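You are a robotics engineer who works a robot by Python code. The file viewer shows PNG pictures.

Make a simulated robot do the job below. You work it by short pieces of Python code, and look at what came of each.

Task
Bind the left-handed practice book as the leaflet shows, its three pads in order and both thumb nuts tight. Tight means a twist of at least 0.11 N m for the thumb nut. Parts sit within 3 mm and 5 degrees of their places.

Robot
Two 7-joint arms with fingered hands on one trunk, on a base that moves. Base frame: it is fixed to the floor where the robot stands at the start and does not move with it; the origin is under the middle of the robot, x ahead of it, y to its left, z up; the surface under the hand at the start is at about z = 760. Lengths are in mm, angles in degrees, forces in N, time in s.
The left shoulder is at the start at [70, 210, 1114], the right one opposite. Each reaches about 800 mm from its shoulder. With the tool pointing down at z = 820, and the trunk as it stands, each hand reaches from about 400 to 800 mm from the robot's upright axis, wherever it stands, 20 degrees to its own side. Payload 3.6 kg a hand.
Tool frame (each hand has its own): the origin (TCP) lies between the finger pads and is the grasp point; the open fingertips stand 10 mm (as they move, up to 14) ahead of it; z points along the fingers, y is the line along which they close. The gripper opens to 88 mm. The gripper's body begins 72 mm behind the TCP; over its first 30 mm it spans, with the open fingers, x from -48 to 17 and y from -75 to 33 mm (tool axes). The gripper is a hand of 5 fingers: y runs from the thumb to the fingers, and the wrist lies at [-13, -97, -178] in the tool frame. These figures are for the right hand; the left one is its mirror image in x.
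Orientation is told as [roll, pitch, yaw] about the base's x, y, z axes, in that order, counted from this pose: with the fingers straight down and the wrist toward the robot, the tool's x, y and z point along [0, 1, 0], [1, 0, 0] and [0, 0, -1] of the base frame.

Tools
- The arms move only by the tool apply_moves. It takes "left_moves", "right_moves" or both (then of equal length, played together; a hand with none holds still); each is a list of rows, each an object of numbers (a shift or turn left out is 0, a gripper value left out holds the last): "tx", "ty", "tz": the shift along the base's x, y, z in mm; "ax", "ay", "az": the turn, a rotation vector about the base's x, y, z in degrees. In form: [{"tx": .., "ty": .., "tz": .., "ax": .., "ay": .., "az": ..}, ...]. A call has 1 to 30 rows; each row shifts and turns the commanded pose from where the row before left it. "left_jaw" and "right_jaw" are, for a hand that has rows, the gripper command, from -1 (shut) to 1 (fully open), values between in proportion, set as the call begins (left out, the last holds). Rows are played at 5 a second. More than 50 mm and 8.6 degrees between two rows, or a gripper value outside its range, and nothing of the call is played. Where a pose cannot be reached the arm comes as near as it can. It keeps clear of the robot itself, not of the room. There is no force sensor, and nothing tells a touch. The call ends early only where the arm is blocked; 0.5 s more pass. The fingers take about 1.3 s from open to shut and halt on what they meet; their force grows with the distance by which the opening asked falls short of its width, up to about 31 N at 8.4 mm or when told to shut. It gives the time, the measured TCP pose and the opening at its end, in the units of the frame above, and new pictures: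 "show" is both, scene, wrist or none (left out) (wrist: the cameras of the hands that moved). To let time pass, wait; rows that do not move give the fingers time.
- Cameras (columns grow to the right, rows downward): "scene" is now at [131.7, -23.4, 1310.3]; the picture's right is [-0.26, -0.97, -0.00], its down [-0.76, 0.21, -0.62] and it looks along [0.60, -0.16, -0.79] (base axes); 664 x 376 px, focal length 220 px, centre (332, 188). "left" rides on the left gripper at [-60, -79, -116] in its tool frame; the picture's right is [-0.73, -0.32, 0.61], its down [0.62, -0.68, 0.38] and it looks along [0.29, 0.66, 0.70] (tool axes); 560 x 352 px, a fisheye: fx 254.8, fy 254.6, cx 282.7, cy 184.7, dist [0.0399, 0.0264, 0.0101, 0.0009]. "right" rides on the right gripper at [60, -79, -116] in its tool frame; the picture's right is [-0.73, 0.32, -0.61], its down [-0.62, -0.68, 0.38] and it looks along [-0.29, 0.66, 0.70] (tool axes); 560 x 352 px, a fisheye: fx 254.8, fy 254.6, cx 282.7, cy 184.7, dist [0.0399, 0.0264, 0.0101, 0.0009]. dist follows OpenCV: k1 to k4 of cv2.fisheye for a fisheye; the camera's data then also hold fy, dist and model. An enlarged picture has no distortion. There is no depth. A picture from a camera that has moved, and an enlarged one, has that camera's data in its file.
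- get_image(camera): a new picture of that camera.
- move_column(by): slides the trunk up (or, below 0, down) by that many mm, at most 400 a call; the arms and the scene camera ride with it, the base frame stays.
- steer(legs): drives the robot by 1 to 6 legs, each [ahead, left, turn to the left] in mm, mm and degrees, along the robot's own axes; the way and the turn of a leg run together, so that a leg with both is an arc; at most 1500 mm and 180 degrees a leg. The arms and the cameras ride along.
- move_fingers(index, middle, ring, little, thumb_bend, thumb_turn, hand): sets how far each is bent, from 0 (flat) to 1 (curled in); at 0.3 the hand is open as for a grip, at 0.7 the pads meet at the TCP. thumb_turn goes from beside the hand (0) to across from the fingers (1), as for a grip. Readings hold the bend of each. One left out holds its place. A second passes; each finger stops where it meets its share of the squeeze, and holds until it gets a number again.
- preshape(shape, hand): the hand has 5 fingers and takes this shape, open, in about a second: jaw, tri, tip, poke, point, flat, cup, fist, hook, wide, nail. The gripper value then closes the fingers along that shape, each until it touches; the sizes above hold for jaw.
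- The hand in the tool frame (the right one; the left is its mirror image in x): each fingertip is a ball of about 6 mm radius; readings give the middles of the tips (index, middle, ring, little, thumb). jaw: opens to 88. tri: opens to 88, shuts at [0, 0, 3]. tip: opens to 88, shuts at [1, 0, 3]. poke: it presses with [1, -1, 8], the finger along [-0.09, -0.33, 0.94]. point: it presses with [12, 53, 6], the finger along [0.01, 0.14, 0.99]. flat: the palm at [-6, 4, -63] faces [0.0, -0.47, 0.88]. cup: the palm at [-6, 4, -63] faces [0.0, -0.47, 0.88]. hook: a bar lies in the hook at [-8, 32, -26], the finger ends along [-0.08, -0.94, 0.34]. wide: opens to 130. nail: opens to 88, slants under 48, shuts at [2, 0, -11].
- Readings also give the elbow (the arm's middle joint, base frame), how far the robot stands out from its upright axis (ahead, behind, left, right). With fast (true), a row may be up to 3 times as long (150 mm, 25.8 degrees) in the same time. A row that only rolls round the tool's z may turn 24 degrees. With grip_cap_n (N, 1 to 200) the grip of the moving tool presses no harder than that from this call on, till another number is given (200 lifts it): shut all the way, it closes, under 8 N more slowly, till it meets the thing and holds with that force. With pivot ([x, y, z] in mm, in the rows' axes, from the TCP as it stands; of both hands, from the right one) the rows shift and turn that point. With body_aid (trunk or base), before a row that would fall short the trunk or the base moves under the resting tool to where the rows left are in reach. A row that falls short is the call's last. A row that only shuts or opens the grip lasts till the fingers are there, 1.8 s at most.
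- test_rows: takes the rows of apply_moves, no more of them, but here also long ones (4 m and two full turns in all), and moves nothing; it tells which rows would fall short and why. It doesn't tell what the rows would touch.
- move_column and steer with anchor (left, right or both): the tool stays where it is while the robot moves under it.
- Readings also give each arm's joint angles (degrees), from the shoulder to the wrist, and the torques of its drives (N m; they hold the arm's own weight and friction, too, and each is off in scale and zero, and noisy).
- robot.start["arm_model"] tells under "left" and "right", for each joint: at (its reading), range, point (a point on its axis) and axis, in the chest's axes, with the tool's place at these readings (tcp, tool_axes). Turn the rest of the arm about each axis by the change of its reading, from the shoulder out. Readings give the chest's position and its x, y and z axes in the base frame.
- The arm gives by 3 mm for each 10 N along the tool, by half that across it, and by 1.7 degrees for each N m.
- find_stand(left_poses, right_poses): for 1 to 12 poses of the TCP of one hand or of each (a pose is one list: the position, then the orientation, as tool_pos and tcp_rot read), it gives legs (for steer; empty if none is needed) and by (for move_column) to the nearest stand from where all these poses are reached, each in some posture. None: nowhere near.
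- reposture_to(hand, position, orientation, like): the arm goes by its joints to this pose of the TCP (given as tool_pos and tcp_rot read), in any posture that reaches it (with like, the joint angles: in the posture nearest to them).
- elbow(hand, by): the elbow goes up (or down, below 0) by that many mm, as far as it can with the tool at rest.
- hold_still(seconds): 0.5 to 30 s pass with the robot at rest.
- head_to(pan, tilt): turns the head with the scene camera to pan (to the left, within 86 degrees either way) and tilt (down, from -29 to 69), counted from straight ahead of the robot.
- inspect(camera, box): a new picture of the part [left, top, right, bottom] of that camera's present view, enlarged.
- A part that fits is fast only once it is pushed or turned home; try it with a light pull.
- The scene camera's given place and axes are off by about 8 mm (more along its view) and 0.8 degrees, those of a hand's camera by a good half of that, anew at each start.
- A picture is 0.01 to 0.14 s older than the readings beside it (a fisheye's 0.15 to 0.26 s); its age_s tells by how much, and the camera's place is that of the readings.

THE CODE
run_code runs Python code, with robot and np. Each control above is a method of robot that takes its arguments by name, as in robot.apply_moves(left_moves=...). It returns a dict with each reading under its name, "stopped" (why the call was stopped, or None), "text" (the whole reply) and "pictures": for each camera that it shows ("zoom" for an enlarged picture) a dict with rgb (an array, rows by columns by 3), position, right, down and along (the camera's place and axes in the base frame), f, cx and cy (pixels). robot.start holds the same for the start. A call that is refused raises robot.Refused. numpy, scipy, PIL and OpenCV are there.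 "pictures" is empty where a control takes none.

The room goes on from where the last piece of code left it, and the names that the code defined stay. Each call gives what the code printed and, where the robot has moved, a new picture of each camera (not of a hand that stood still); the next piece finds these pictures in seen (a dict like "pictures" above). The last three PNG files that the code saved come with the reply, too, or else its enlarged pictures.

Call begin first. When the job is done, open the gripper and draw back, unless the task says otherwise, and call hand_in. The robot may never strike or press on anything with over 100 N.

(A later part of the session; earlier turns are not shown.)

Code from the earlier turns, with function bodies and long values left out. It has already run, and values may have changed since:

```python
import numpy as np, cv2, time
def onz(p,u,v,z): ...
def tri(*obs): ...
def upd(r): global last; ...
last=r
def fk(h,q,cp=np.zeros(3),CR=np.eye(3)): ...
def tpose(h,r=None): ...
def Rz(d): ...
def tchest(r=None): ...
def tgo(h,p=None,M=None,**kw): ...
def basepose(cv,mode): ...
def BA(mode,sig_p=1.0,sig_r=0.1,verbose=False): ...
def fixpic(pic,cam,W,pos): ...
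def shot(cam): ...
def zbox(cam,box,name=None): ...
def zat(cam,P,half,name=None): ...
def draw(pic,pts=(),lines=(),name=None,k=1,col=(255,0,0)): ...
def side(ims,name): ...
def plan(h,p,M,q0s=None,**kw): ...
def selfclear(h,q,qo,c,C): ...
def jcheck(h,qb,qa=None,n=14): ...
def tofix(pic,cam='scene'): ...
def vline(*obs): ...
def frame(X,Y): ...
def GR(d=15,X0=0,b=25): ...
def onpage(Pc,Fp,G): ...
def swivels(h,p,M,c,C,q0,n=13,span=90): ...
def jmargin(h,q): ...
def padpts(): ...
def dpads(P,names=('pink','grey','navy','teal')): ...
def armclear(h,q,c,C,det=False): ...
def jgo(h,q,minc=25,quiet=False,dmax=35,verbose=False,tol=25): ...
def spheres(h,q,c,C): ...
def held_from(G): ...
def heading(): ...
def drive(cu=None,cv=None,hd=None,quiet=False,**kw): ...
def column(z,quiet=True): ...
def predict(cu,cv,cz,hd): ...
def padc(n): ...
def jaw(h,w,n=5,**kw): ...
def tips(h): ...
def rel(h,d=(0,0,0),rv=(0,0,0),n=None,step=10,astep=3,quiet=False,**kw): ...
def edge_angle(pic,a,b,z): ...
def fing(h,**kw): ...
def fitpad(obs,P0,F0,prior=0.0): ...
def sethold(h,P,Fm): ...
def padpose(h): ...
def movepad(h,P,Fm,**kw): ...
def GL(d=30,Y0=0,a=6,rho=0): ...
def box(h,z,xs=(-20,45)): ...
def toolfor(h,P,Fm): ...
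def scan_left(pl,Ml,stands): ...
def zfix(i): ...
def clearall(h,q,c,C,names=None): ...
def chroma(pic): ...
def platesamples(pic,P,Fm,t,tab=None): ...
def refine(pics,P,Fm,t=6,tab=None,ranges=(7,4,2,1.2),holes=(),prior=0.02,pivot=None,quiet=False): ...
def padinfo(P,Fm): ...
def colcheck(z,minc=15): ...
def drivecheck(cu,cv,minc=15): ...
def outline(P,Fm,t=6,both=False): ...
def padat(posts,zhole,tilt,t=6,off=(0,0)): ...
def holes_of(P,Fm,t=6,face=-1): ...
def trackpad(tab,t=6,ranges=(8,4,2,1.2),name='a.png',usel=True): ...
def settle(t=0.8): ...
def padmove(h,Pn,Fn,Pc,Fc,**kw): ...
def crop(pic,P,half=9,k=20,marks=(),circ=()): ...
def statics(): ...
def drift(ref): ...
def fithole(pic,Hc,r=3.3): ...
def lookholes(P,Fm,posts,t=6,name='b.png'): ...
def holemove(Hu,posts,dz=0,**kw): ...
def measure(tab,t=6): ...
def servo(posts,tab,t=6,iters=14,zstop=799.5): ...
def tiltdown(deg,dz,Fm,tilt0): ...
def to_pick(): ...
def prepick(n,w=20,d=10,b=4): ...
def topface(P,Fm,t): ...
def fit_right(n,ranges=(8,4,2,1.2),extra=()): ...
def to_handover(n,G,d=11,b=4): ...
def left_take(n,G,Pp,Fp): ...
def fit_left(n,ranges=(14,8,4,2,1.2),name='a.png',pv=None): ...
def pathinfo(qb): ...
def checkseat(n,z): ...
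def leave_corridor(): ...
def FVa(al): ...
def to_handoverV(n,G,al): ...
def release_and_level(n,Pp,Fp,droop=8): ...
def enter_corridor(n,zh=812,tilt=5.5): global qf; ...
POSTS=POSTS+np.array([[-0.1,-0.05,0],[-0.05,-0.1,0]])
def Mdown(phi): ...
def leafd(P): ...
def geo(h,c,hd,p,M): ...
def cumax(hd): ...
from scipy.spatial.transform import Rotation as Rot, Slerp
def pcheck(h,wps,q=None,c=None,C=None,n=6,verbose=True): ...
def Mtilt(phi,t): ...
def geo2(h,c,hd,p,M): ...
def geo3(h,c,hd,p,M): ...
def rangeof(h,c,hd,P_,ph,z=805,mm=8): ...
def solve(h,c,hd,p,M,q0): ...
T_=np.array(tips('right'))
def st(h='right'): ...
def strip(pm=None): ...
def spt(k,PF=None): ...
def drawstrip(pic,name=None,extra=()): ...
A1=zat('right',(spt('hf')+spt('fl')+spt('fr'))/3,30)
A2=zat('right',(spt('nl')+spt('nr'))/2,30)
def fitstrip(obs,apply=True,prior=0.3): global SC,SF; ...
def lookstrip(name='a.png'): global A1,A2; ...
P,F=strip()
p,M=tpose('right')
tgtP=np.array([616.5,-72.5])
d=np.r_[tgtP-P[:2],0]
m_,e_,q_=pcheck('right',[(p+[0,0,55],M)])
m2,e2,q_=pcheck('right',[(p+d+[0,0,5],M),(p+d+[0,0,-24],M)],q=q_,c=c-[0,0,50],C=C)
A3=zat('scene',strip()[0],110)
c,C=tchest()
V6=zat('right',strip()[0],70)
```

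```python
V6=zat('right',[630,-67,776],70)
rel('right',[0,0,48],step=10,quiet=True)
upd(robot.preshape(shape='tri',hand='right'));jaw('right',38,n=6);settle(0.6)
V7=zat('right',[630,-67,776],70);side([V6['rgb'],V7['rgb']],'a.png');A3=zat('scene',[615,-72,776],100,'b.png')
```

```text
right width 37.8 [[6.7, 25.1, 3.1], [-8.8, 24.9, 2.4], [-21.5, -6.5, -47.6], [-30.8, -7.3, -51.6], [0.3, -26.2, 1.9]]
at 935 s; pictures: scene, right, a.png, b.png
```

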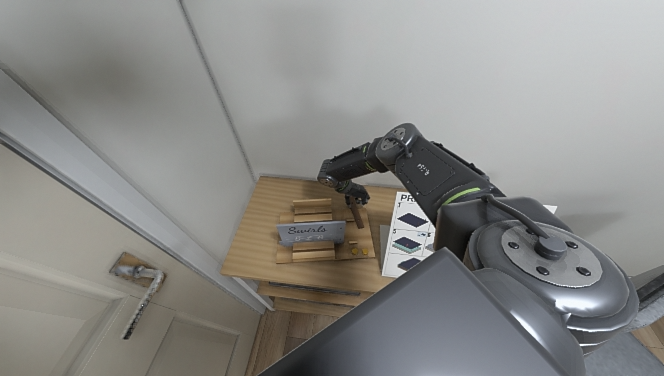

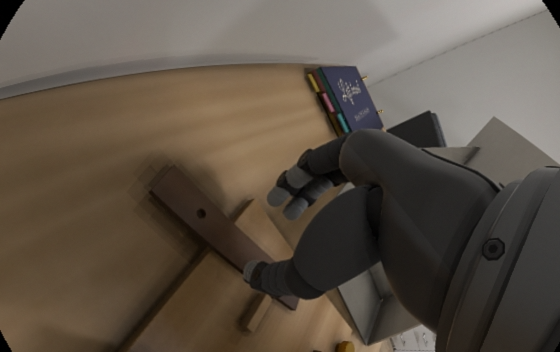

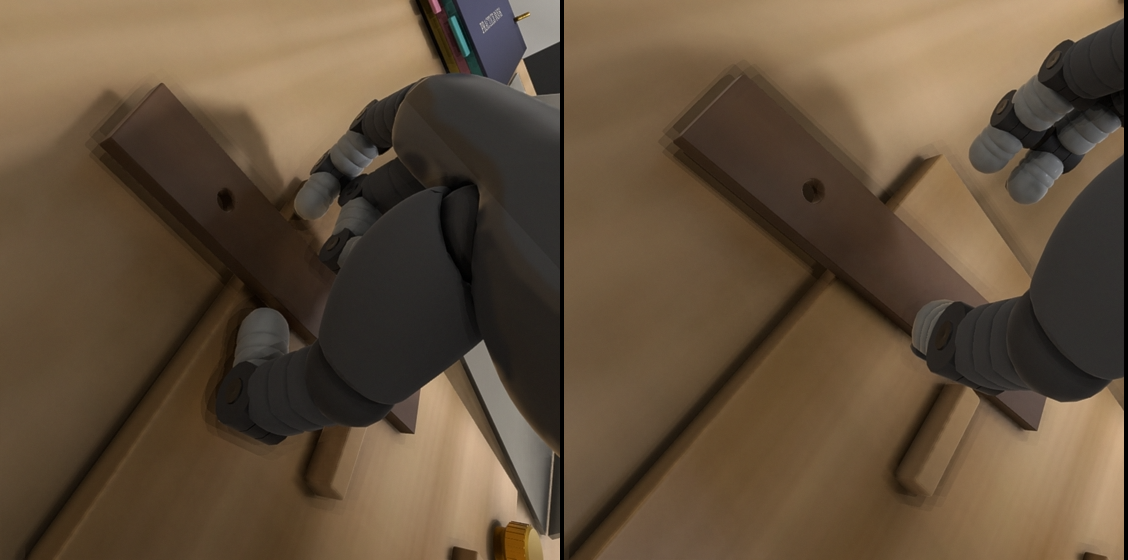

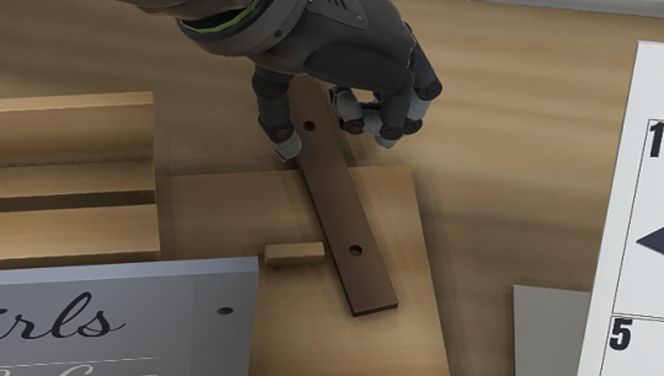

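```python
ZT=776.7
hf=onz(V7,813-564,190,ZT);fl=onz(V7,684-564,132,ZT);fr=onz(V7,741-564,72,ZT);nl=onz(V7,1036-564,430,ZT)
print(hf.round(1),fl.round(1),fr.round(1),nl.round(1),np.linalg.norm(fl-nl),np.linalg.norm(fl-fr))
print(tri((V6,226,199),(V7,813-564,190)),tri((V6,414,433),(V7,1036-564,430)))
sd=(fl-nl);sd/=np.linalg.norm(sd);sn=np.array([-sd[1],sd[0],0]);phS=np.degrees(np.arctan2(sd[1],sd[0]))-90
Pc=hf-40*sd;print(phS,Pc)
for px in [(939-564,154),(895-564,205),(832-564,279),(700-564,420)]:
    e=onz(V7,*px,770.5)-Pc;print('edge s,n',round(e@sd,1),round(e@sn,1))
MS=Mtilt(phS,0);gp=Pc+32*sd;gp[2]=773.2;pS=gp-MS@np.array([-0.5,0,2.7]);print(pS)
pcheck('right',[(pS+[0,0,40],MS),(pS,MS)])
```

```text
[654.4 -57.4 776.7] [682.5 -35.7 776.7] [690.6 -56.4 776.7] [543.9 -85.2 776.7] 147.1093206191557 22.227407292452238
(array([653.98, -58.57, 774.72]), [0.16, 0.16]) (array([543.26, -85.43, 776.16]), [0.25, 0.25])
-70.3490091704944 [616.74 -70.83 776.7 ]
edge s,n 8.4 -46.0
edge s,n 13.1 -18.4
edge s,n 18.3 12.9
edge s,n 27.6 56.3
[647.34 -59.9  775.9 ]
[647. -60. 816.] [  72.   31. -127.   60.   75.  -73.  151.] elb [ 498. -146. 1205.] {}
[647. -60. 776.] [  65.   26. -126.   48.   76.  -69.  148.] elb [ 479. -126. 1170.] {}
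worst {'leaf': (67, 'fore'), 'pads': (73, 'fore'), 'wall': (65, 'cam')} err 0.0
at 935 s; pictures: none, as the robot has not moved
```

```python
tgo('right',pS+[0,0,35],MS,quiet=True);tgo('right',pS+[0,0,10],MS,quiet=True);settle(0.6);st()
tgo('right',pS,MS,quiet=True);settle(0.7);st()
V8=zat('right',gp,40,'a.png');A3=zat('scene',gp,60,'b.png')
T_=np.array(tips('right'));print([((T_[i]-Pc)@sd,(T_[i]-Pc)@sn,T_[i][2]) for i in (0,1,4)])
```

```text
Traceback (most recent call last):
  File "code152", line 1, in <module>
    tgo('right',pS+[0,0,35],MS,quiet=True);tgo('right',pS+[0,0,10],MS,quiet=True);settle(0.6);st()
    ~~~^^^^^^^^^^^^^^^^^^^^^^^^^^^^^^^^^^^
TypeError: go() got multiple values for keyword argument 'quiet'
at 935 s; pictures: none, as the robot has not moved
```

```python
tgo('right',pS+[0,0,35],MS);tgo('right',pS+[0,0,10],MS);settle(0.6);st()
tgo('right',pS,MS);settle(0.7);st()
V8=zat('right',gp,40,'a.png');A3=zat('scene',gp,60,'b.png')
T_=np.array(tips('right'));print(np.round([((T_[i]-Pc)@sd,(T_[i]-Pc)@sn,T_[i][2]) for i in (0,1,4)],1))
```

```text
right T [646.97 -60.13 811.  ] z [-0.  0. -1.] y [ 0.33 -0.94 -0.01] w 38.2 q [72.2, 30.5, -128.5, 59.6, 76.1, -71.8, 151.6] elb [ 494. -143. 1205.] chest [  30.  -62. 1308.] (-21, 'pads', 'hand')
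right T [646.51 -59.8  786.1 ] z [ 0. -0. -1.] y [ 0.34 -0.94  0.  ] w 38.2 q [67.5, 27.2, -127.6, 52.2, 75.9, -69.7, 149.6] elb [ 484. -130. 1184.] chest [  30.  -61. 1308.] (-28, 'pads', 'wrist')
[646.6 -59.8 786.2] tq [13.6  2.7  2.1 -1.1 -0.4 -0.5 -0. ] tips [[6.7, 25.1, 3.1], [0.3, -26.2, 1.9]]
right T [647.85 -61.31 775.8 ] z [ 0. -0. -1.] y [ 0.34 -0.94  0.  ] w 38.2 q [65.4, 25.9, -127.0, 48.3, 76.3, -68.7, 148.0] elb [ 479. -128. 1174.] chest [  30.  -61. 1308.] (-26, 'pads', 'wrist')
[648.  -61.5 775.7] tq [13.3  2.8  2.  -1.4 -0.3 -0.5 -0. ] tips [[6.7, 25.1, 3.1], [0.3, -26.2, 1.9]]
[[ 39.3 -26.8 772.7]
 [ 24.  -26.2 772.9]
 [ 32.8  24.5 773.8]]
at 938 s; pictures: scene, right, a.png, b.png
```

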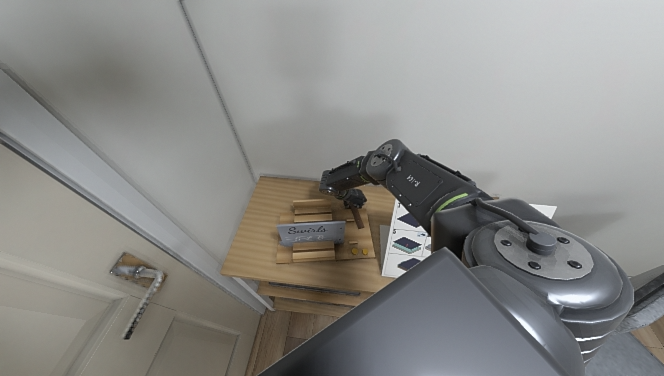

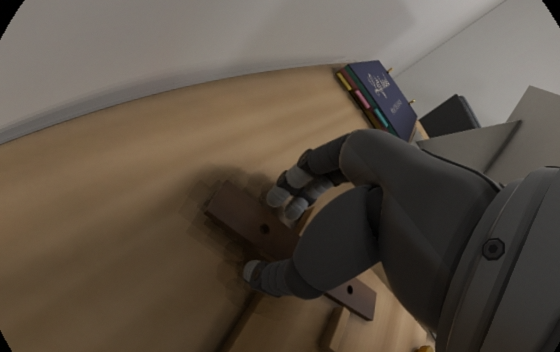

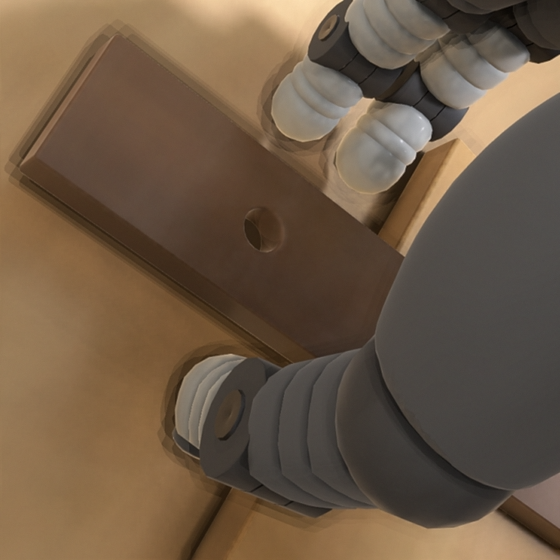

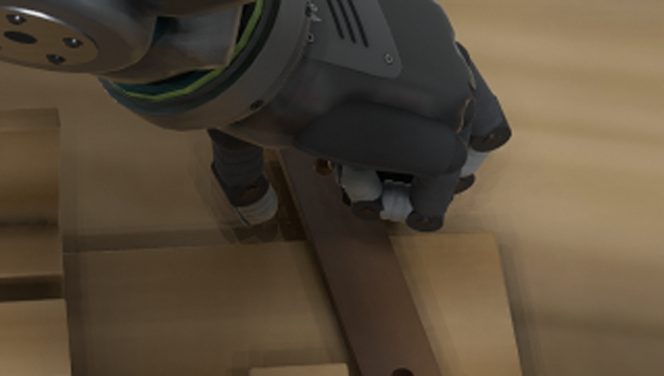

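```python
rel('right',[-0.3,0.8,-1.0],n=1,quiet=True);settle(0.5);st()
upd(robot.apply_moves(right_moves=[{}]*8,right_jaw=-1,grip_cap_n=14));settle(0.8);st();print(last['right_grip_width'],last['right_fingertips'])
p,M=tpose('right');SC=M.T@(Pc-[0,0,0.5]-p);SF=M.T@np.c_[sd,sn,[0,0,1]]
rel('right',[0,0,15],step=5,quiet=True);settle(0.7)
def lookstrip(name='a.png'):
    global A1,A2
    A1=zat('right',(spt('hf')*2+spt('fl')+spt('fr'))/4,30);A2=zat('right',(spt('nl')+spt('nr')+2*spt('hn'))/4,26)
    side([drawstrip(A1),drawstrip(A2)],name)
lookstrip('a.png');settle(4);lookstrip('b.png');side([A1['rgb'],A2['rgb']],'c.png')
```

```text
[648.2 -59.4 773.1] tq [12.9  2.8  1.8 -1.2 -0.4 -0.4  0. ] tips [[6.7, 25.1, 3.1], [0.3, -26.2, 1.9]]
[648.3 -60.2 772.9] tq [13.   2.4  2.  -1.5 -0.3 -0.5 -0. ] tips [[7.4, 15.0, 2.9], [0.6, -17.5, 1.6]]
19.1 [[7.4, 15.0, 2.9], [-6.9, 15.5, 3.3], [-20.7, -3.8, -54.5], [-31.1, -5.5, -59.4], [0.6, -17.5, 1.6]]
at 949 s; pictures: scene, right, a.png, b.png, c.png
```

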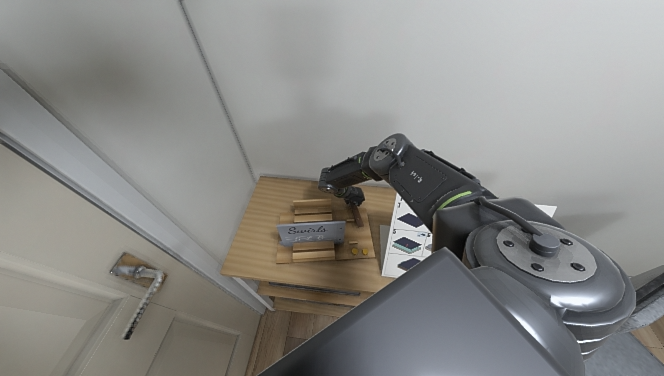

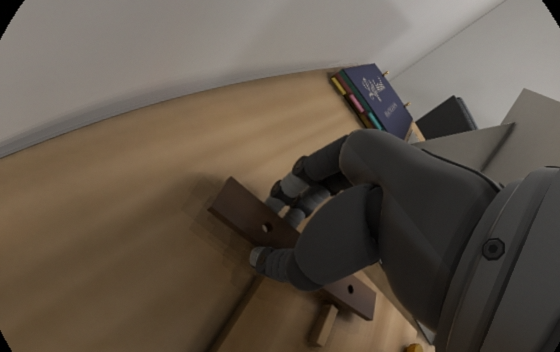

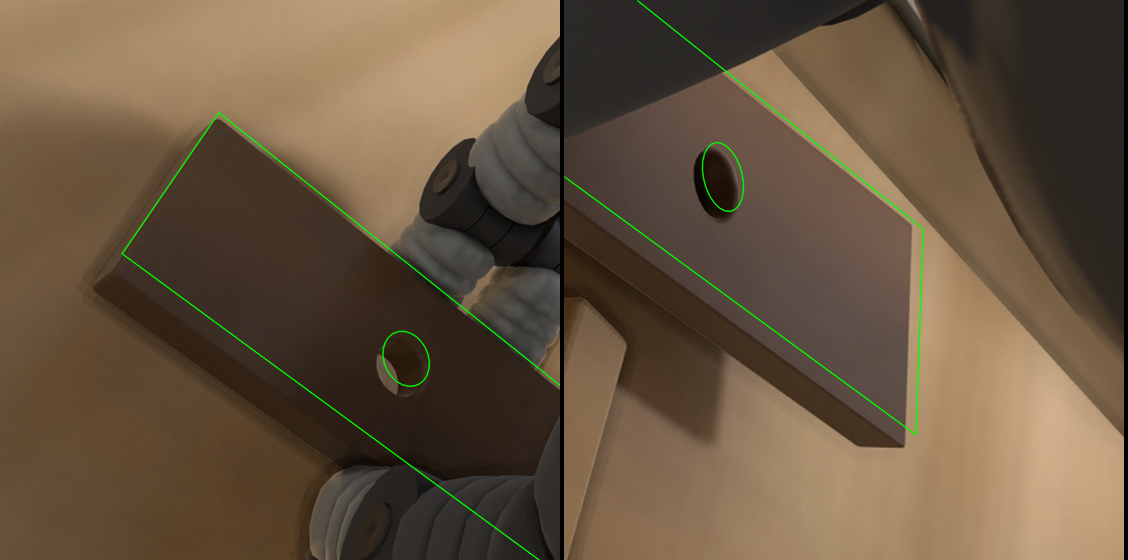

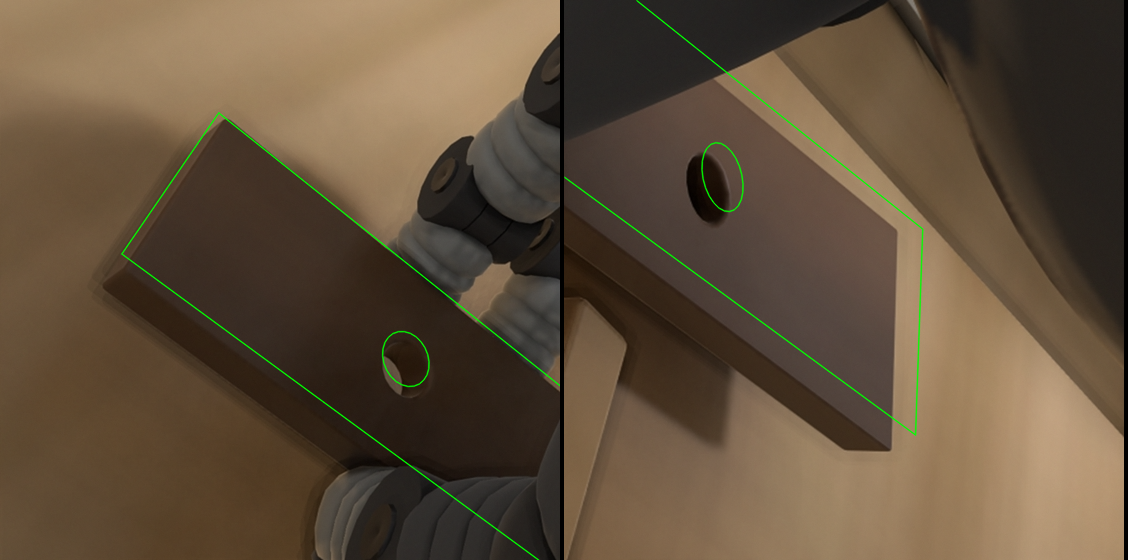

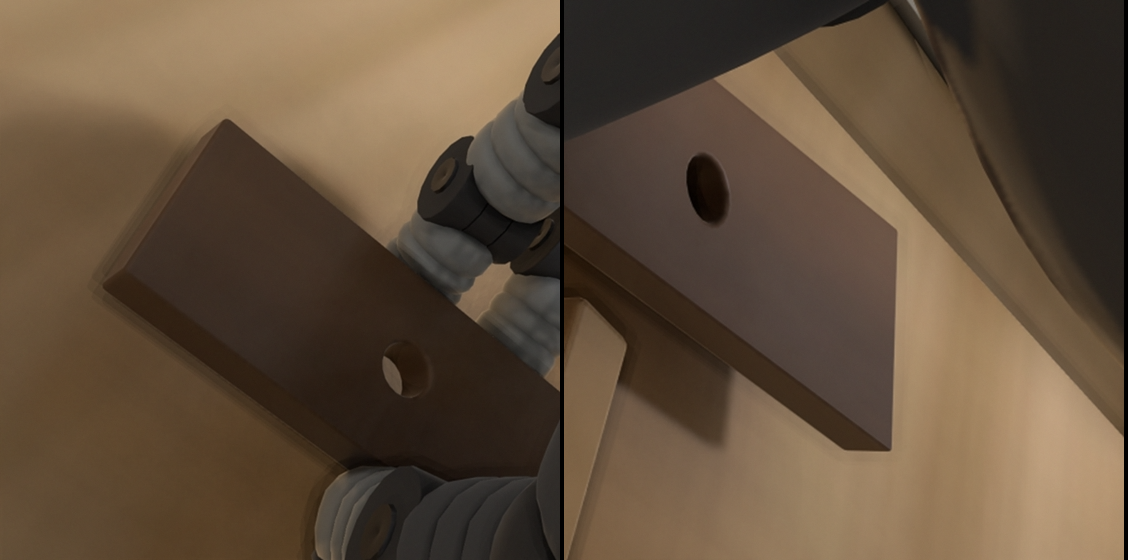

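```python
import cv2
def shiftof(a,b,x,y,r=30,s=45):
    A=a['rgb'].astype(np.float32);B=b['rgb'].astype(np.float32)
    T=A[y-r:y+r,x-r:x+r];S=B[max(0,y-r-s):y+r+s,max(0,x-r-s):x+r+s]
    R_=cv2.matchTemplate(S,T,cv2.TM_CCOEFF_NORMED);j,i=np.unravel_index(R_.argmax(),R_.shape)
    return int(i+max(0,x-r-s)+r-x),int(j+max(0,y-r-s)+r-y)
B1,B2=A1,A2
for i in range(4):
    settle(4);lookstrip('b.png')
    print(last['time'],shiftof(B1,A1,225,125),shiftof(B1,A1,408,370),shiftof(B2,A2,145,188,40),shiftof(B2,A2,325,445),last['right_fingertips'][:2],last['right_fingertips'][4])
```

```text
953.1 (-4, -1) (-2, -1) (0, -4) (1, -5) [[8.3, 14.9, 3.2], [-8.6, 15.4, 2.8]] [0.0, -17.7, 1.9]
957.1 (-5, 4) (-2, 2) (1, -9) (2, -14) [[8.3, 14.9, 3.2], [-8.6, 15.4, 2.8]] [0.0, -17.7, 1.9]
961.1 (-4, 1) (-4, 1) (8, 11) (16, 19) [[7.1, 14.5, 4.1], [-8.6, 15.4, 2.8]] [1.3, -17.7, 1.3]
965.1 (0, 0) (-3, 2) (4, 19) (9, 30) [[6.6, 13.6, 3.0], [-8.3, 14.1, 3.8]] [0.4, -16.5, 2.0]
at 965 s; pictures: scene, b.png
```

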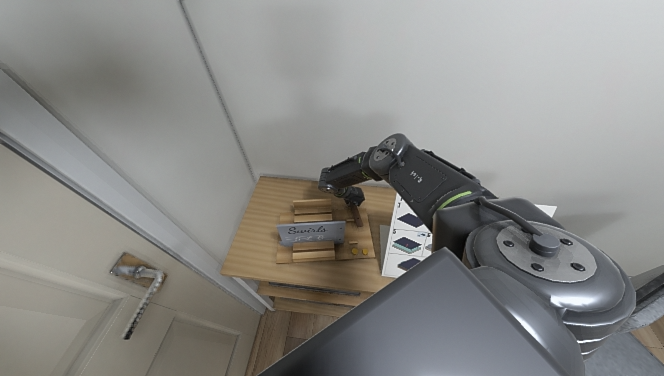

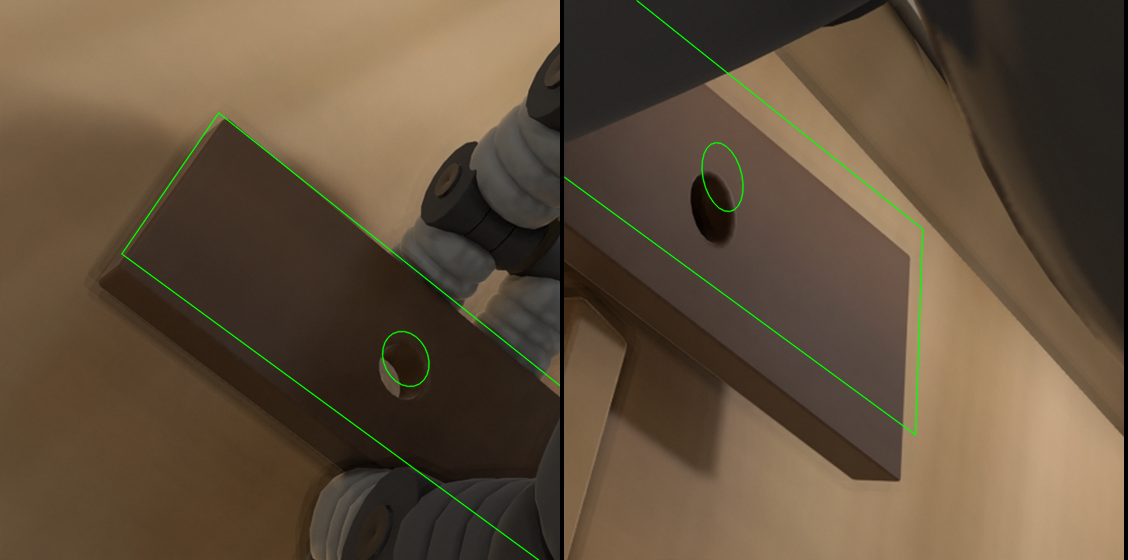

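```python
rel('right',[0,0,-12],step=4,quiet=True);settle(0.6);st()
for i in range(4):
    if tpose('right')[0][2]<773.8 or last['right_joint torques'][5]>-0.2: break
    rel('right',[0,0,-1.5],n=1,quiet=True);settle(0.6);st()
jaw('right',32,n=6,grip_cap_n=200);settle(0.5)
p,M=tpose('right');rel('right',[0,0,6],n=2,quiet=True);settle(0.5);st()
rel('right',[0,0,775.3-tpose('right')[0][2]],n=2,quiet=True);settle(0.7);st()
V8=zat('right',gp,40,'a.png')
```

```text
[647.7 -57.5 777.7] tq [13.2  2.6  2.  -1.4 -0.3 -0.5 -0. ] tips [[6.6, 13.6, 3.0], [0.4, -16.5, 2.0]]
[647.1 -59.2 775.3] tq [13.2  2.4  2.  -1.4 -0.3 -0.5 -0. ] tips [[6.6, 13.6, 3.0], [-0.2, -17.2, 3.4]]
[647.9 -58.5 774. ] tq [13.3  2.3  2.  -1.5 -0.3 -0.5 -0. ] tips [[6.6, 13.6, 3.0], [-1.0, -16.9, 2.1]]
[648.9 -59.5 772.1] tq [12.6  2.1  1.8 -1.5 -0.3 -0.4  0. ] tips [[6.6, 13.6, 3.0], [-0.3, -17.6, 1.9]]
right width 31.7 [[7.3, 19.9, 3.2], [-7.5, 22.3, 3.7], [-21.1, -6.6, -46.9], [-31.0, -7.0, -52.5], [0.1, -23.5, 2.9]]
[647.2 -59.  779. ] tq [13.   2.6  2.1 -1.4 -0.3 -0.5 -0. ] tips [[7.3, 19.9, 3.2], [0.1, -23.5, 2.9]]
[648.6 -59.1 774.4] tq [13.3  2.4  2.  -1.4 -0.3 -0.5 -0. ] tips [[7.3, 19.9, 3.2], [0.1, -23.5, 2.9]]
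at 976 s; pictures: scene, right, a.png
```

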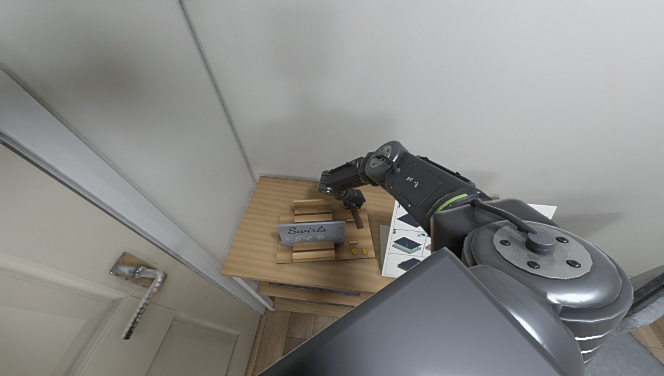

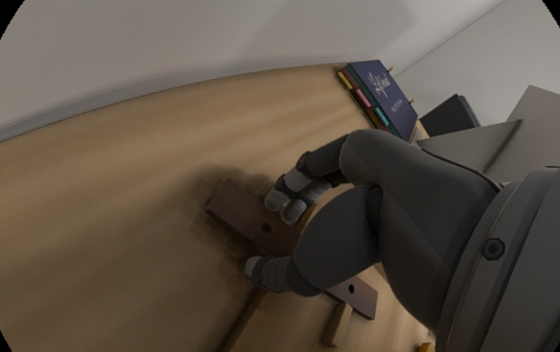

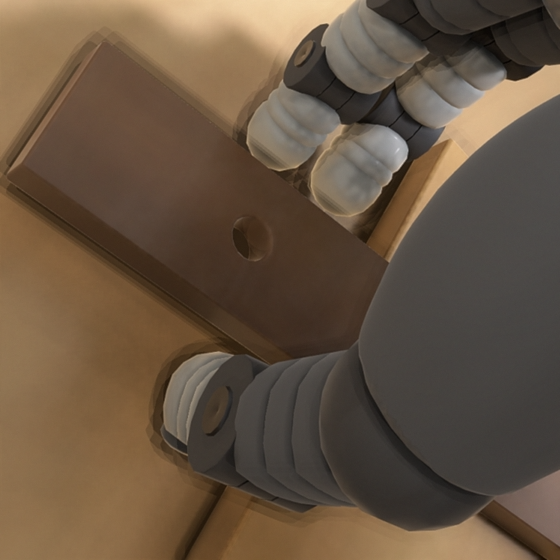

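```python
jaw('right',17,n=7);settle(0.6)
p,M=tpose('right');SC=M.T@(Pc+[0.3,0.8,-0.7]-p);SF=M.T@np.c_[sd,sn,[0,0,1]]
rel('right',[0,0,15],step=5,quiet=True);settle(0.7)
lookstrip('a.png');B1,B2=A1,A2
for i in range(3):
    settle(4);lookstrip('b.png')
    print(last['time'],shiftof(B1,A1,225,125),shiftof(B1,A1,408,365),shiftof(B2,A2,155,185,40),shiftof(B2,A2,345,440),last['right_fingertips'][:2],last['right_fingertips'][4])
side([A1['rgb'],A2['rgb']],'c.png')
```

```text
right width 19.6 [[7.1, 15.7, 3.0], [-8.1, 15.0, 2.0], [-20.4, -4.6, -55.7], [-30.4, -4.6, -59.4], [0.5, -17.6, 2.7]]
984.5 (7, -5) (2, -2) (-7, 11) (-10, 15) [[5.9, 15.5, 3.6], [-7.6, 15.5, 3.3]] [0.3, -16.7, 1.9]
988.5 (7, -4) (2, 0) (-14, 6) (-23, 4) [[7.1, 14.5, 2.6], [-7.6, 15.5, 3.3]] [-0.5, -17.0, 3.2]
992.5 (14, -8) (4, -3) (-16, 15) (-25, 21) [[7.1, 14.5, 2.6], [-7.6, 15.5, 3.3]] [0.4, -16.7, 2.3]
at 993 s; pictures: scene, right, a.png, b.png, c.png
```

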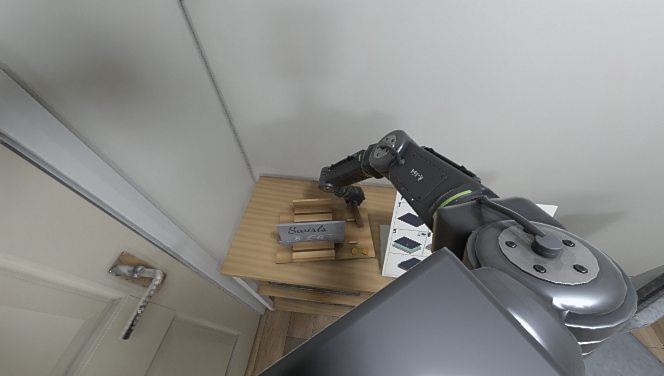

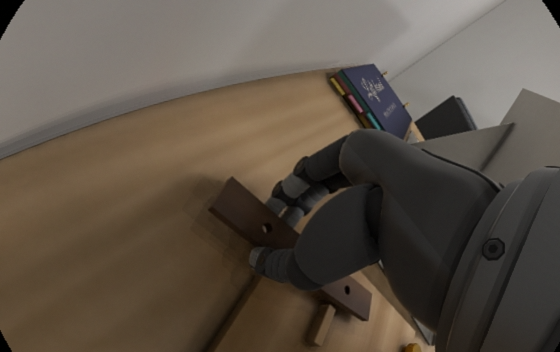

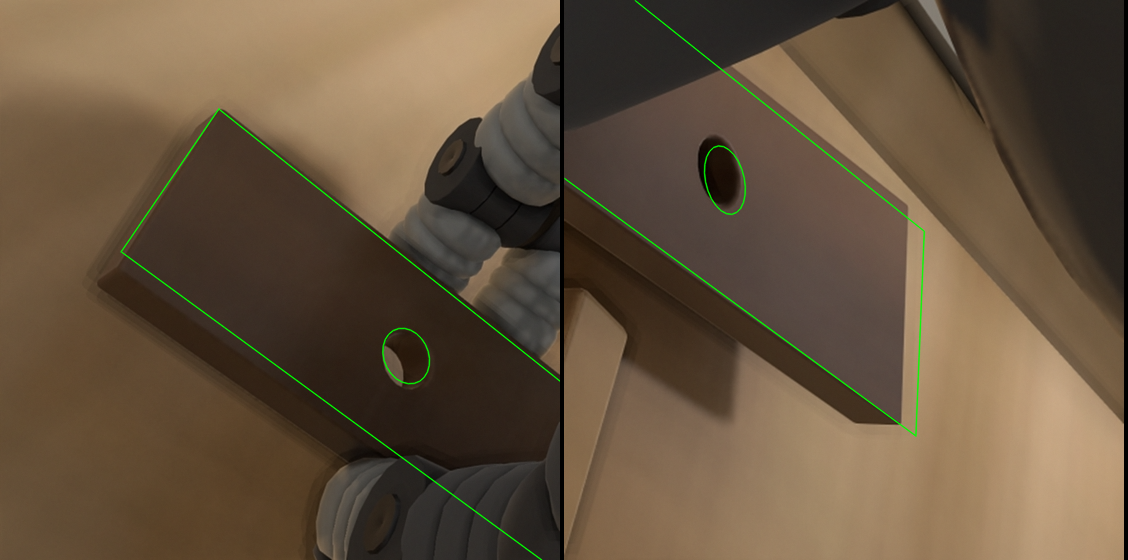

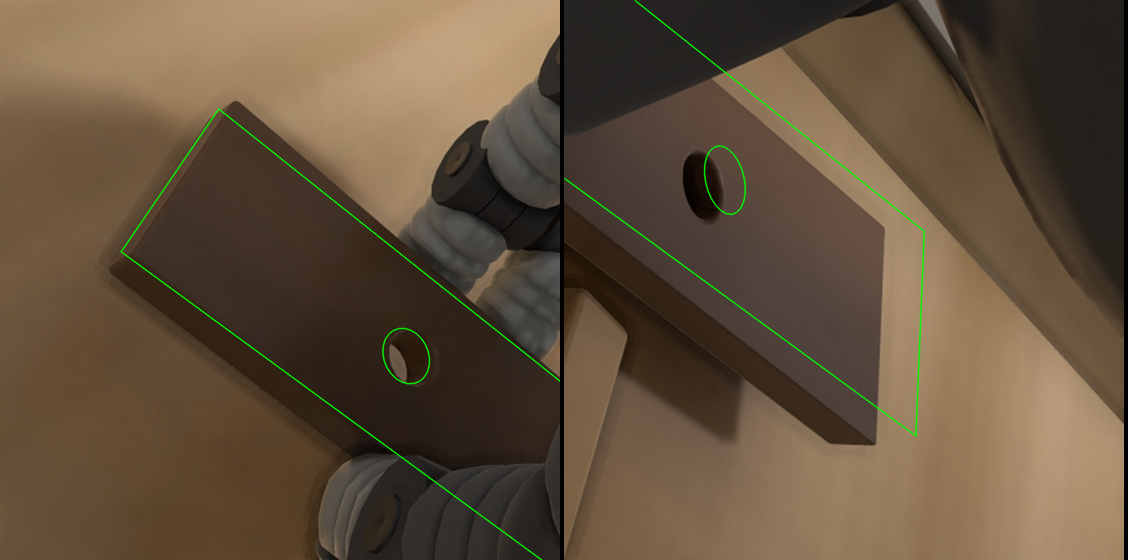

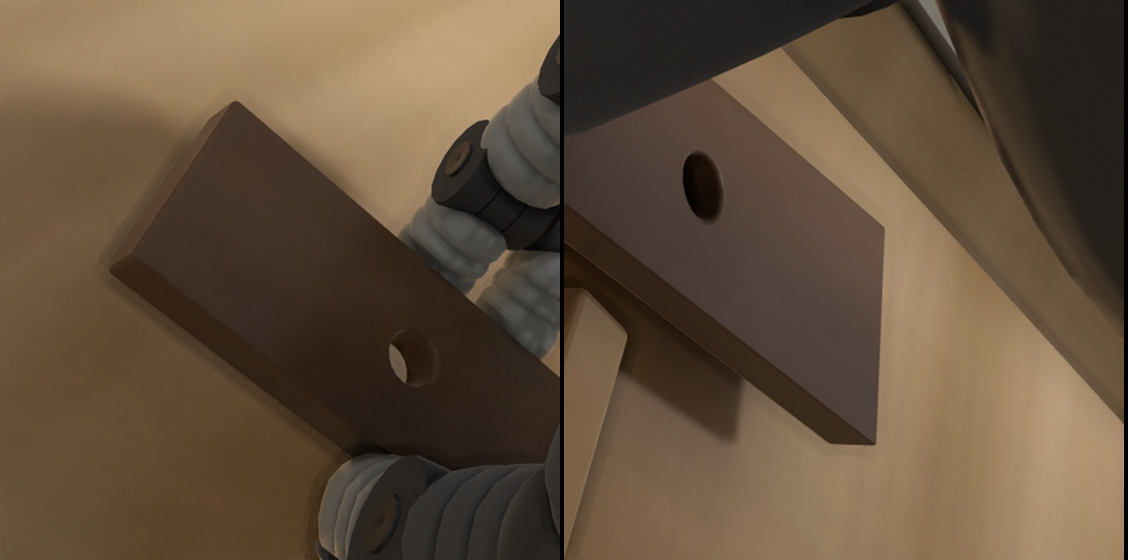

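```python
_sp_old=spheres
HOLD=[None]
def spheres(h,q,c,C):
    out=_sp_old(h,q,c,C)
    if h=='right' and HOLD[0]=='strip':
        p,M,_,_=fk(h,q,c,C)
        for a in np.linspace(-68,68,7): out.append(('strip',p+M@(SC+SF@np.array([a,0,-3])),12))
    return out
HOLD[0]='strip'
c,C=tchest();p,M=tpose('right')
c1=np.array([c[0],c[1],1400.])
w1=[([620,-50,960],Mdown(-55)),([600,-45,1010],Mdown(-35))]
m1,e1,q1_=pcheck('right',w1,c=c1,C=C)
c2=np.array([-120,-330,1400.]);C2=Rz(15)
print('at c2',fk('right',q1_,c2,C2)[0].round(),fk('right',q1_,c2,C)[0].round())
cP=np.array([58,-470,1400.])
qhi,e,g=solve('right',cP,15,[641,-537,1100],Mdown(90),[78,43,-110,67,135,-44,-77]);print(qhi.round(),g)
p2,M2,_,_=fk('right',q1_,c2,C2);p3,M3,_,_=fk('right',qhi,c2,C2);print(p2.round(),p3.round())
w2=[(p2+[0,-40,70],Mdown(-30)),((p2+p3)/2+[0,0,45],Mdown(30)),(p3,M3)]
pcheck('right',w2,q=q1_,c=c2,C=C2)
```

```text
[620. -50. 960.] [  84.   37. -134.   85.   66.  -74.  154.] elb [ 513. -171. 1354.] {'leaf': (58, 'strip')}
[ 600.  -45. 1010.] [  95.   44. -139.  104.   54.  -74.  148.] elb [ 517. -204. 1397.] {'leaf': (30, 'strip')}
worst {'leaf': (30, 'strip'), 'pads': (71, 'strip'), 'wall': (75, 'cam')} err 0.0
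at c2 [ 416. -528. 1012.] [ 450. -314. 1010.]
[  91.   49. -115.   81.  132.  -44.  -67.] {'m': 33, 'd': 492, 'q6': 48, 'q2': 44, 'q3': -113, 'cl': 68, 'E': array([ 446., -805., 1394.])}
[ 416. -528. 1012.] [ 463. -397. 1100.]
[ 416. -568. 1082.] [ 111.   64. -145.  118.   40.  -66.  118.] elb [ 211. -736. 1433.] {}
[ 440. -462. 1101.] [ 114.   59. -145.  112.   47.  -28.   66.] elb [ 226. -717. 1450.] {}
[ 463. -397. 1100.] [  88.   50. -111.   81.  128.  -46.  -64.] elb [ 266. -668. 1384.] {}
worst {'leaf': (61, 'strip')} err 0.05
at 993 s; pictures: none, as the robot has not moved
```

```python
colcheck(1400)
w1=[([620,-45,960],Mdown(-55)),([590,-25,1010],Mdown(-42))]
m1,e1,_=pcheck('right',w1,verbose=False);assert m1>20 and e1<1,(m1,e1)
for p_,M_ in w1: tgo('right',p_,M_,step=18,astep=6)
drivecheck(-150,-60);drivecheck(-150,-330);drive(hd=15,quiet=True)
c,C=tchest();p2,M2=tpose('right');p3,M3,_,_=fk('right',qhi,c,C)
w2=[(p2+[0,-40,70],Mdown(-30)),((p2+p3)/2+[0,0,45],Mdown(30)),(p3,M3)]
m1,e1,_=pcheck('right',w2,verbose=False);assert m1>25 and e1<1,(m1,e1)
for p_,M_ in w2: tgo('right',p_,M_,step=18,astep=7)
print(jcheck('right',qhi))
```

```text
to 1400 {('right', 'wall'): (67, 'cam')}
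right T [620.77 -46.09 961.5 ] z [-0.  0. -1.] y [ 0.57 -0.82 -0.  ] w 19.3 q [83.9, 37.1, -133.0, 84.7, 66.0, -75.0, 154.3] elb [ 513. -170. 1354.] chest [  31.  -61. 1403.] (35, 'pads', 'strip')
right T [ 589.24  -22.84 1010.1 ] z [ 0.01  0.01 -1.  ] y [ 0.74 -0.67  0.  ] w 19.6 q [93.1, 39.2, -135.8, 101.4, 60.4, -78.4, 153.9] elb [ 516. -182. 1394.] chest [  30.  -62. 1400.] (56, 'leaf', 'strip')
to -150 -60 {('right', 'leaf'): (56, 'strip')}
to -150 -330 {('right', 'leaf'): (69, 'strip')}
right T [ 383.83 -532.39 1081.1 ] z [-0. -0. -1.] y [ 0.87 -0.5  -0.  ] w 19.5 q [106.4, 61.7, -138.7, 119.6, 41.0, -71.5, 121.2] elb [ 199. -714. 1425.] chest [-151. -328. 1399.] (130, 'leaf', 'strip')
right T [ 408.36 -435.84 1100.6 ] z [-0.    0.01 -1.  ] y [0.86 0.5  0.  ] w 19.5 q [100.9, 63.7, -126.1, 113.5, 48.6, -37.7, 59.0] elb [ 195. -724. 1408.] chest [-152. -329. 1396.] (93, 'leaf', 'strip')
right T [ 430.8  -386.93 1095.7 ] z [-0.01  0.   -1.  ] y [-0.01  1.    0.  ] w 19.5 q [84.2, 51.4, -104.2, 82.3, 123.0, -47.4, -61.3] elb [ 233. -669. 1371.] chest [-153. -329. 1400.] (59, 'leaf', 'strip')
((58, 'leaf', 'strip'), array([388, 163]))
at 1011 s; pictures: scene, right, left
```

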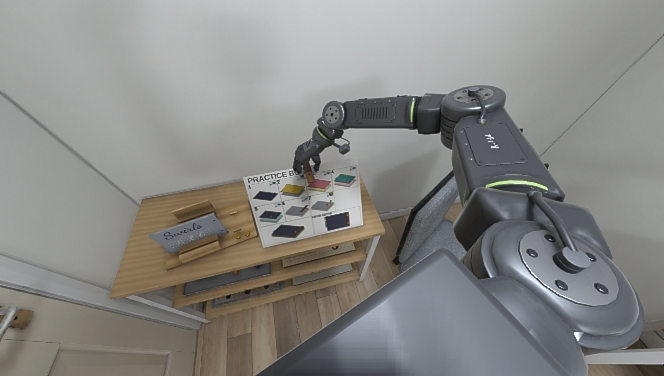

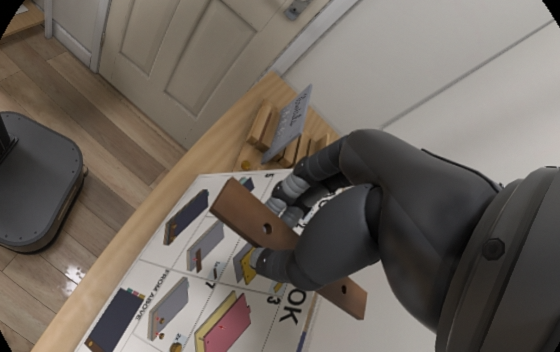

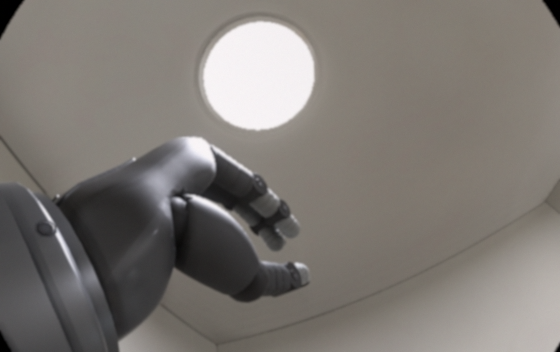

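```python
drivecheck(-150,-475);drivecheck(52,-475)
tgo('right',[641,-560,1095],Mdown(90),step=15)
colcheck(1180,minc=12)
p,M=tpose('right')
m1,e1,_=pcheck('right',[([641,-520,845],Mdown(90)),([641,-537,795],Mdown(90))]);assert m1>8 and e1<1
tgo('right',[641,-517,845],Mdown(90));settle(0.8)
lookstrip('a.png');side([A1['rgb'],A2['rgb']],'b.png')
W1=zat('right',POSTS[0],28);W2=zat('right',POSTS[1],28);side([W1['rgb'],W2['rgb']],'c.png')
```

```text
to -150 -475 {('right', 'leaf'): (58, 'strip')}
to 52 -475 {('right', 'leaf'): (58, 'strip'), ('right', 'wall'): (24, 'strip')}
right T [ 640.19 -561.68 1094.3 ] z [ 0.  0. -1.] y [-0.  1.  0.] w 19.7 q [83.1, 54.1, -102.9, 81.6, 123.4, -48.9, -64.1] elb [ 432. -828. 1368.] chest [  54. -479. 1399.] (17, 'wall', 'strip')
to 1180 {('right', 'leaf'): (44, 'cam'), ('right', 'wall'): (17, 'strip')}
[ 641. -520.  845.] [  80.   47. -104.   77.  124.  -45.  -64.] elb [ 449. -794. 1134.] {'leaf': (43, 'cam'), 'wall': (15, 'strip')}
[ 641. -537.  795.] [  73.   45. -102.   70.  126.  -43.  -72.] elb [ 445. -790. 1107.] {'leaf': (59, 'fore'), 'wall': (15, 'strip')}
worst {'leaf': (41, 'cam'), 'wall': (15, 'strip')} err 0.0
right T [ 641.4  -518.21  844.7 ] z [-0.  0. -1.] y [0. 1. 0.] w 18.6 q [79.6, 46.7, -103.1, 77.1, 122.3, -44.7, -62.2] elb [ 449. -794. 1132.] chest [  52. -480. 1182.] (17, 'wall', 'strip')
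at 1021 s; pictures: scene, right, left, a.png, b.png, c.png
```

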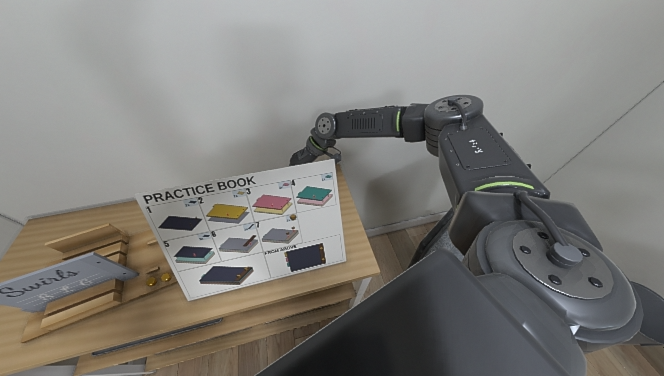

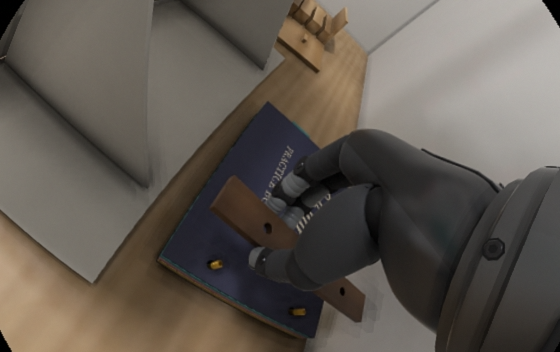

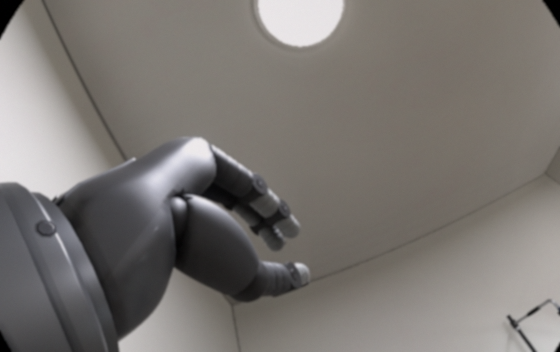

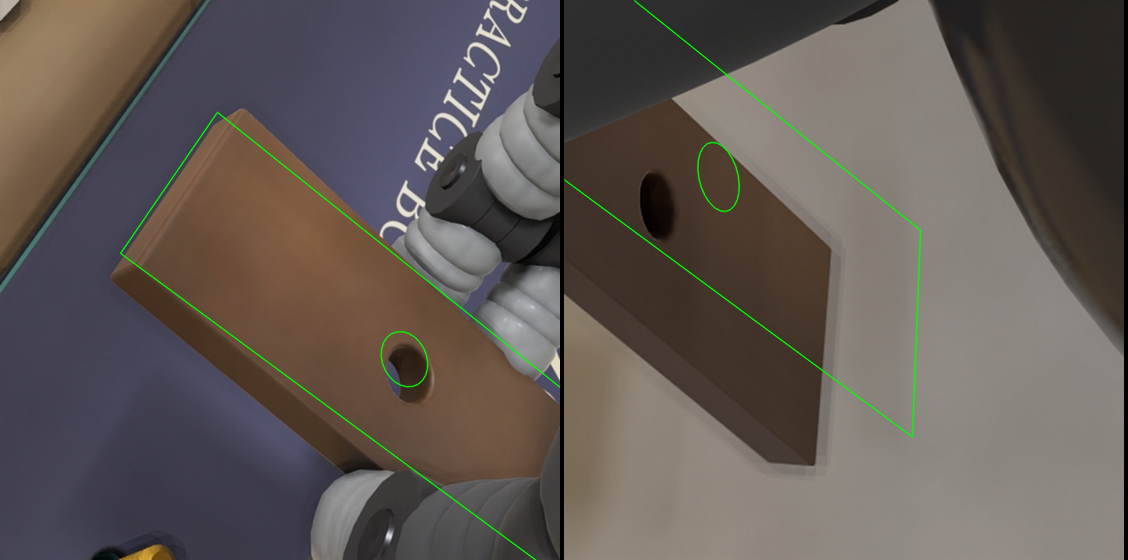

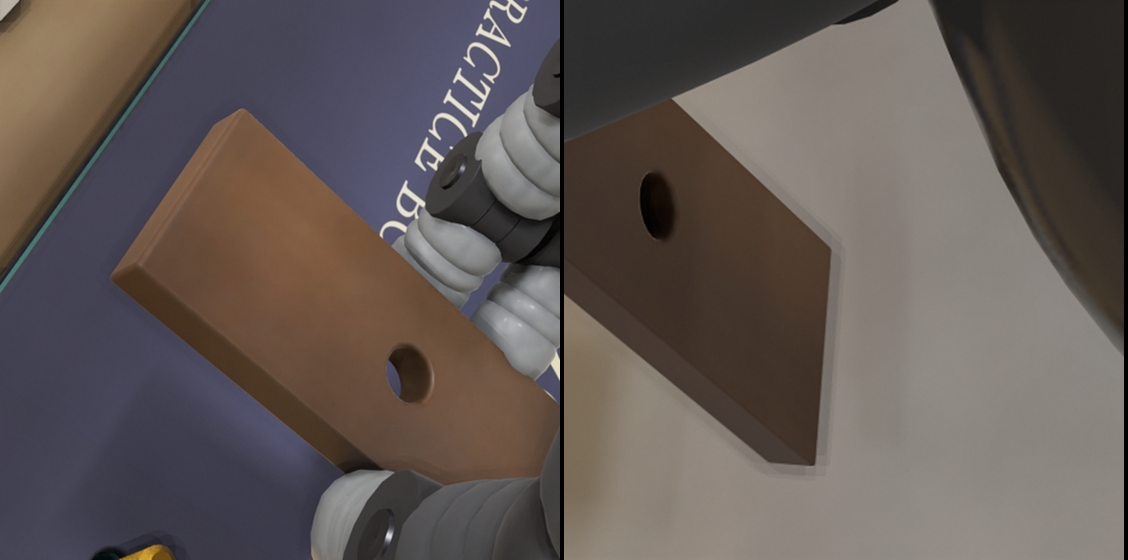

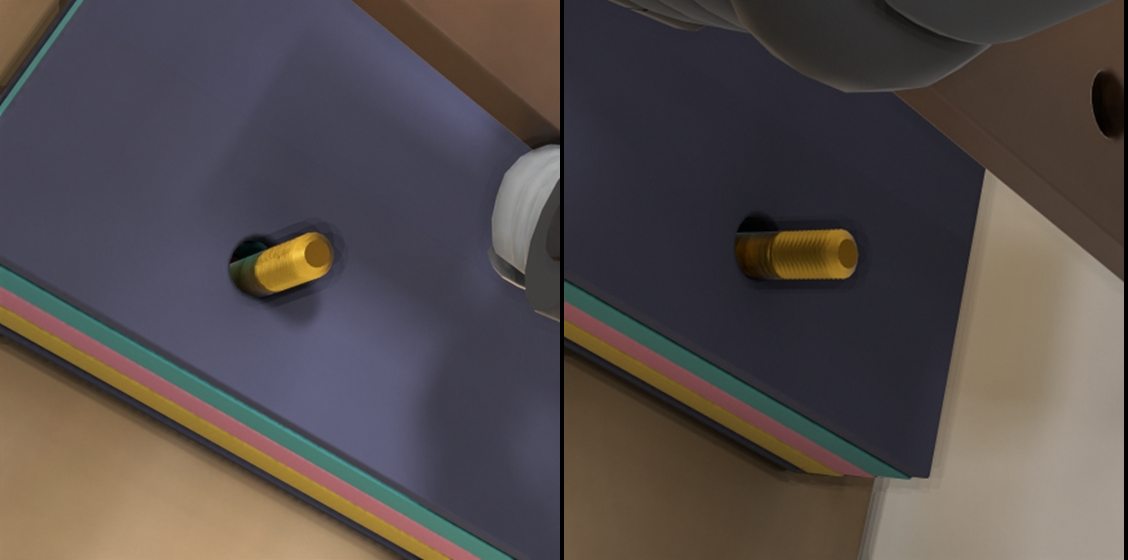

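```python
fitstrip([(A1,'fl',139,268),(A1,'fr',244,109),(A1,'hf',411,373),(A1,'flb',112,276),(A2,'nl',251,464),(A2,'nr',267,248),(A2,'hn',95,205),(A2,'nlb',204,462)],prior=0.1)
for z in (801,803,805):
    a=onz(W1,317,255,z);b=onz(W2,283,254,z);print(z,a.round(1),b.round(1),np.linalg.norm(a-b).round(2))
PT=np.array([onz(W1,317,255,803),onz(W2,283,254,803)])
def strip_goal(PT,h,dv=0,pitch=0):
    # h: height of the strip's underside (at its middle) over the tips; pitch>0: the far-post end lower
    x=PT[0]-PT[1];x[2]=0;x/=np.linalg.norm(x);y=np.cross([0,0,1],x)
    F=np.c_[x,y,[0,0,1]];F=Rot.from_rotvec(-y*np.radians(pitch)).as_matrix()@F
    P=PT.mean(0)+[0,dv,h]+F[:,2]*6
    M=F@SF.T;return P-M@SC,M
p_,M_=strip_goal(PT,8,dv=18,pitch=2.5);print(p_.round(1),M_.round(2))
m1,e1,_=pcheck('right',[(p_,M_)]);assert m1>8 and e1<1
tgo('right',p_,M_);settle(0.8)
lookstrip('a.png');side([A1['rgb'],A2['rgb']],'b.png')
W1o,W2o=W1,W2
W1=zat('right',PT[0],20);W2=zat('right',PT[1],20);side([W1['rgb'],W2['rgb']],'c.png')
```

```text
res [ 2.2 -6.6 -3.8  1.8  2.5  5.1 -2.4  0.4  1.3 -4.6  0.2  9.   1.6  3.5 -1.6 -7.2] d [ 0.3 -3.2 -2.   0.2  7.3  0.3]
strip [ 675.4 -520.3  843.2] yaw 179.9 pitch 7.6 roll 0.2
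801 [ 634.9 -535.6  801. ] [ 715.7 -534.4  801. ] 80.82
803 [ 634.3 -536.3  803. ] [ 714.1 -535.2  803. ] 79.81
805 [ 633.6 -537.1  805. ] [ 712.4 -535.9  805. ] 78.8
[ 640.6 -514.5  814.5] [[-1.   -0.01  0.09]
 [-0.01  1.    0.  ]
 [-0.09  0.   -1.  ]]
[ 641. -515.  815.] [  76.   46. -104.   77.  119.  -38.  -65.] elb [ 447. -793. 1119.] {'leaf': (40, 'fore'), 'wall': (16, 'strip')}
worst {'leaf': (40, 'fore'), 'wall': (16, 'strip')} err 0.0
right T [ 640.96 -515.95  817.1 ] z [ 0.08  0.   -1.  ] y [-0.01  1.    0.  ] w 18.5 q [77.5, 46.8, -105.3, 79.0, 119.5, -37.2, -64.3] elb [ 446. -797. 1124.] chest [  53. -479. 1182.] (19, 'wall', 'strip')
at 1023 s; pictures: scene, right, a.png, b.png, c.png
```

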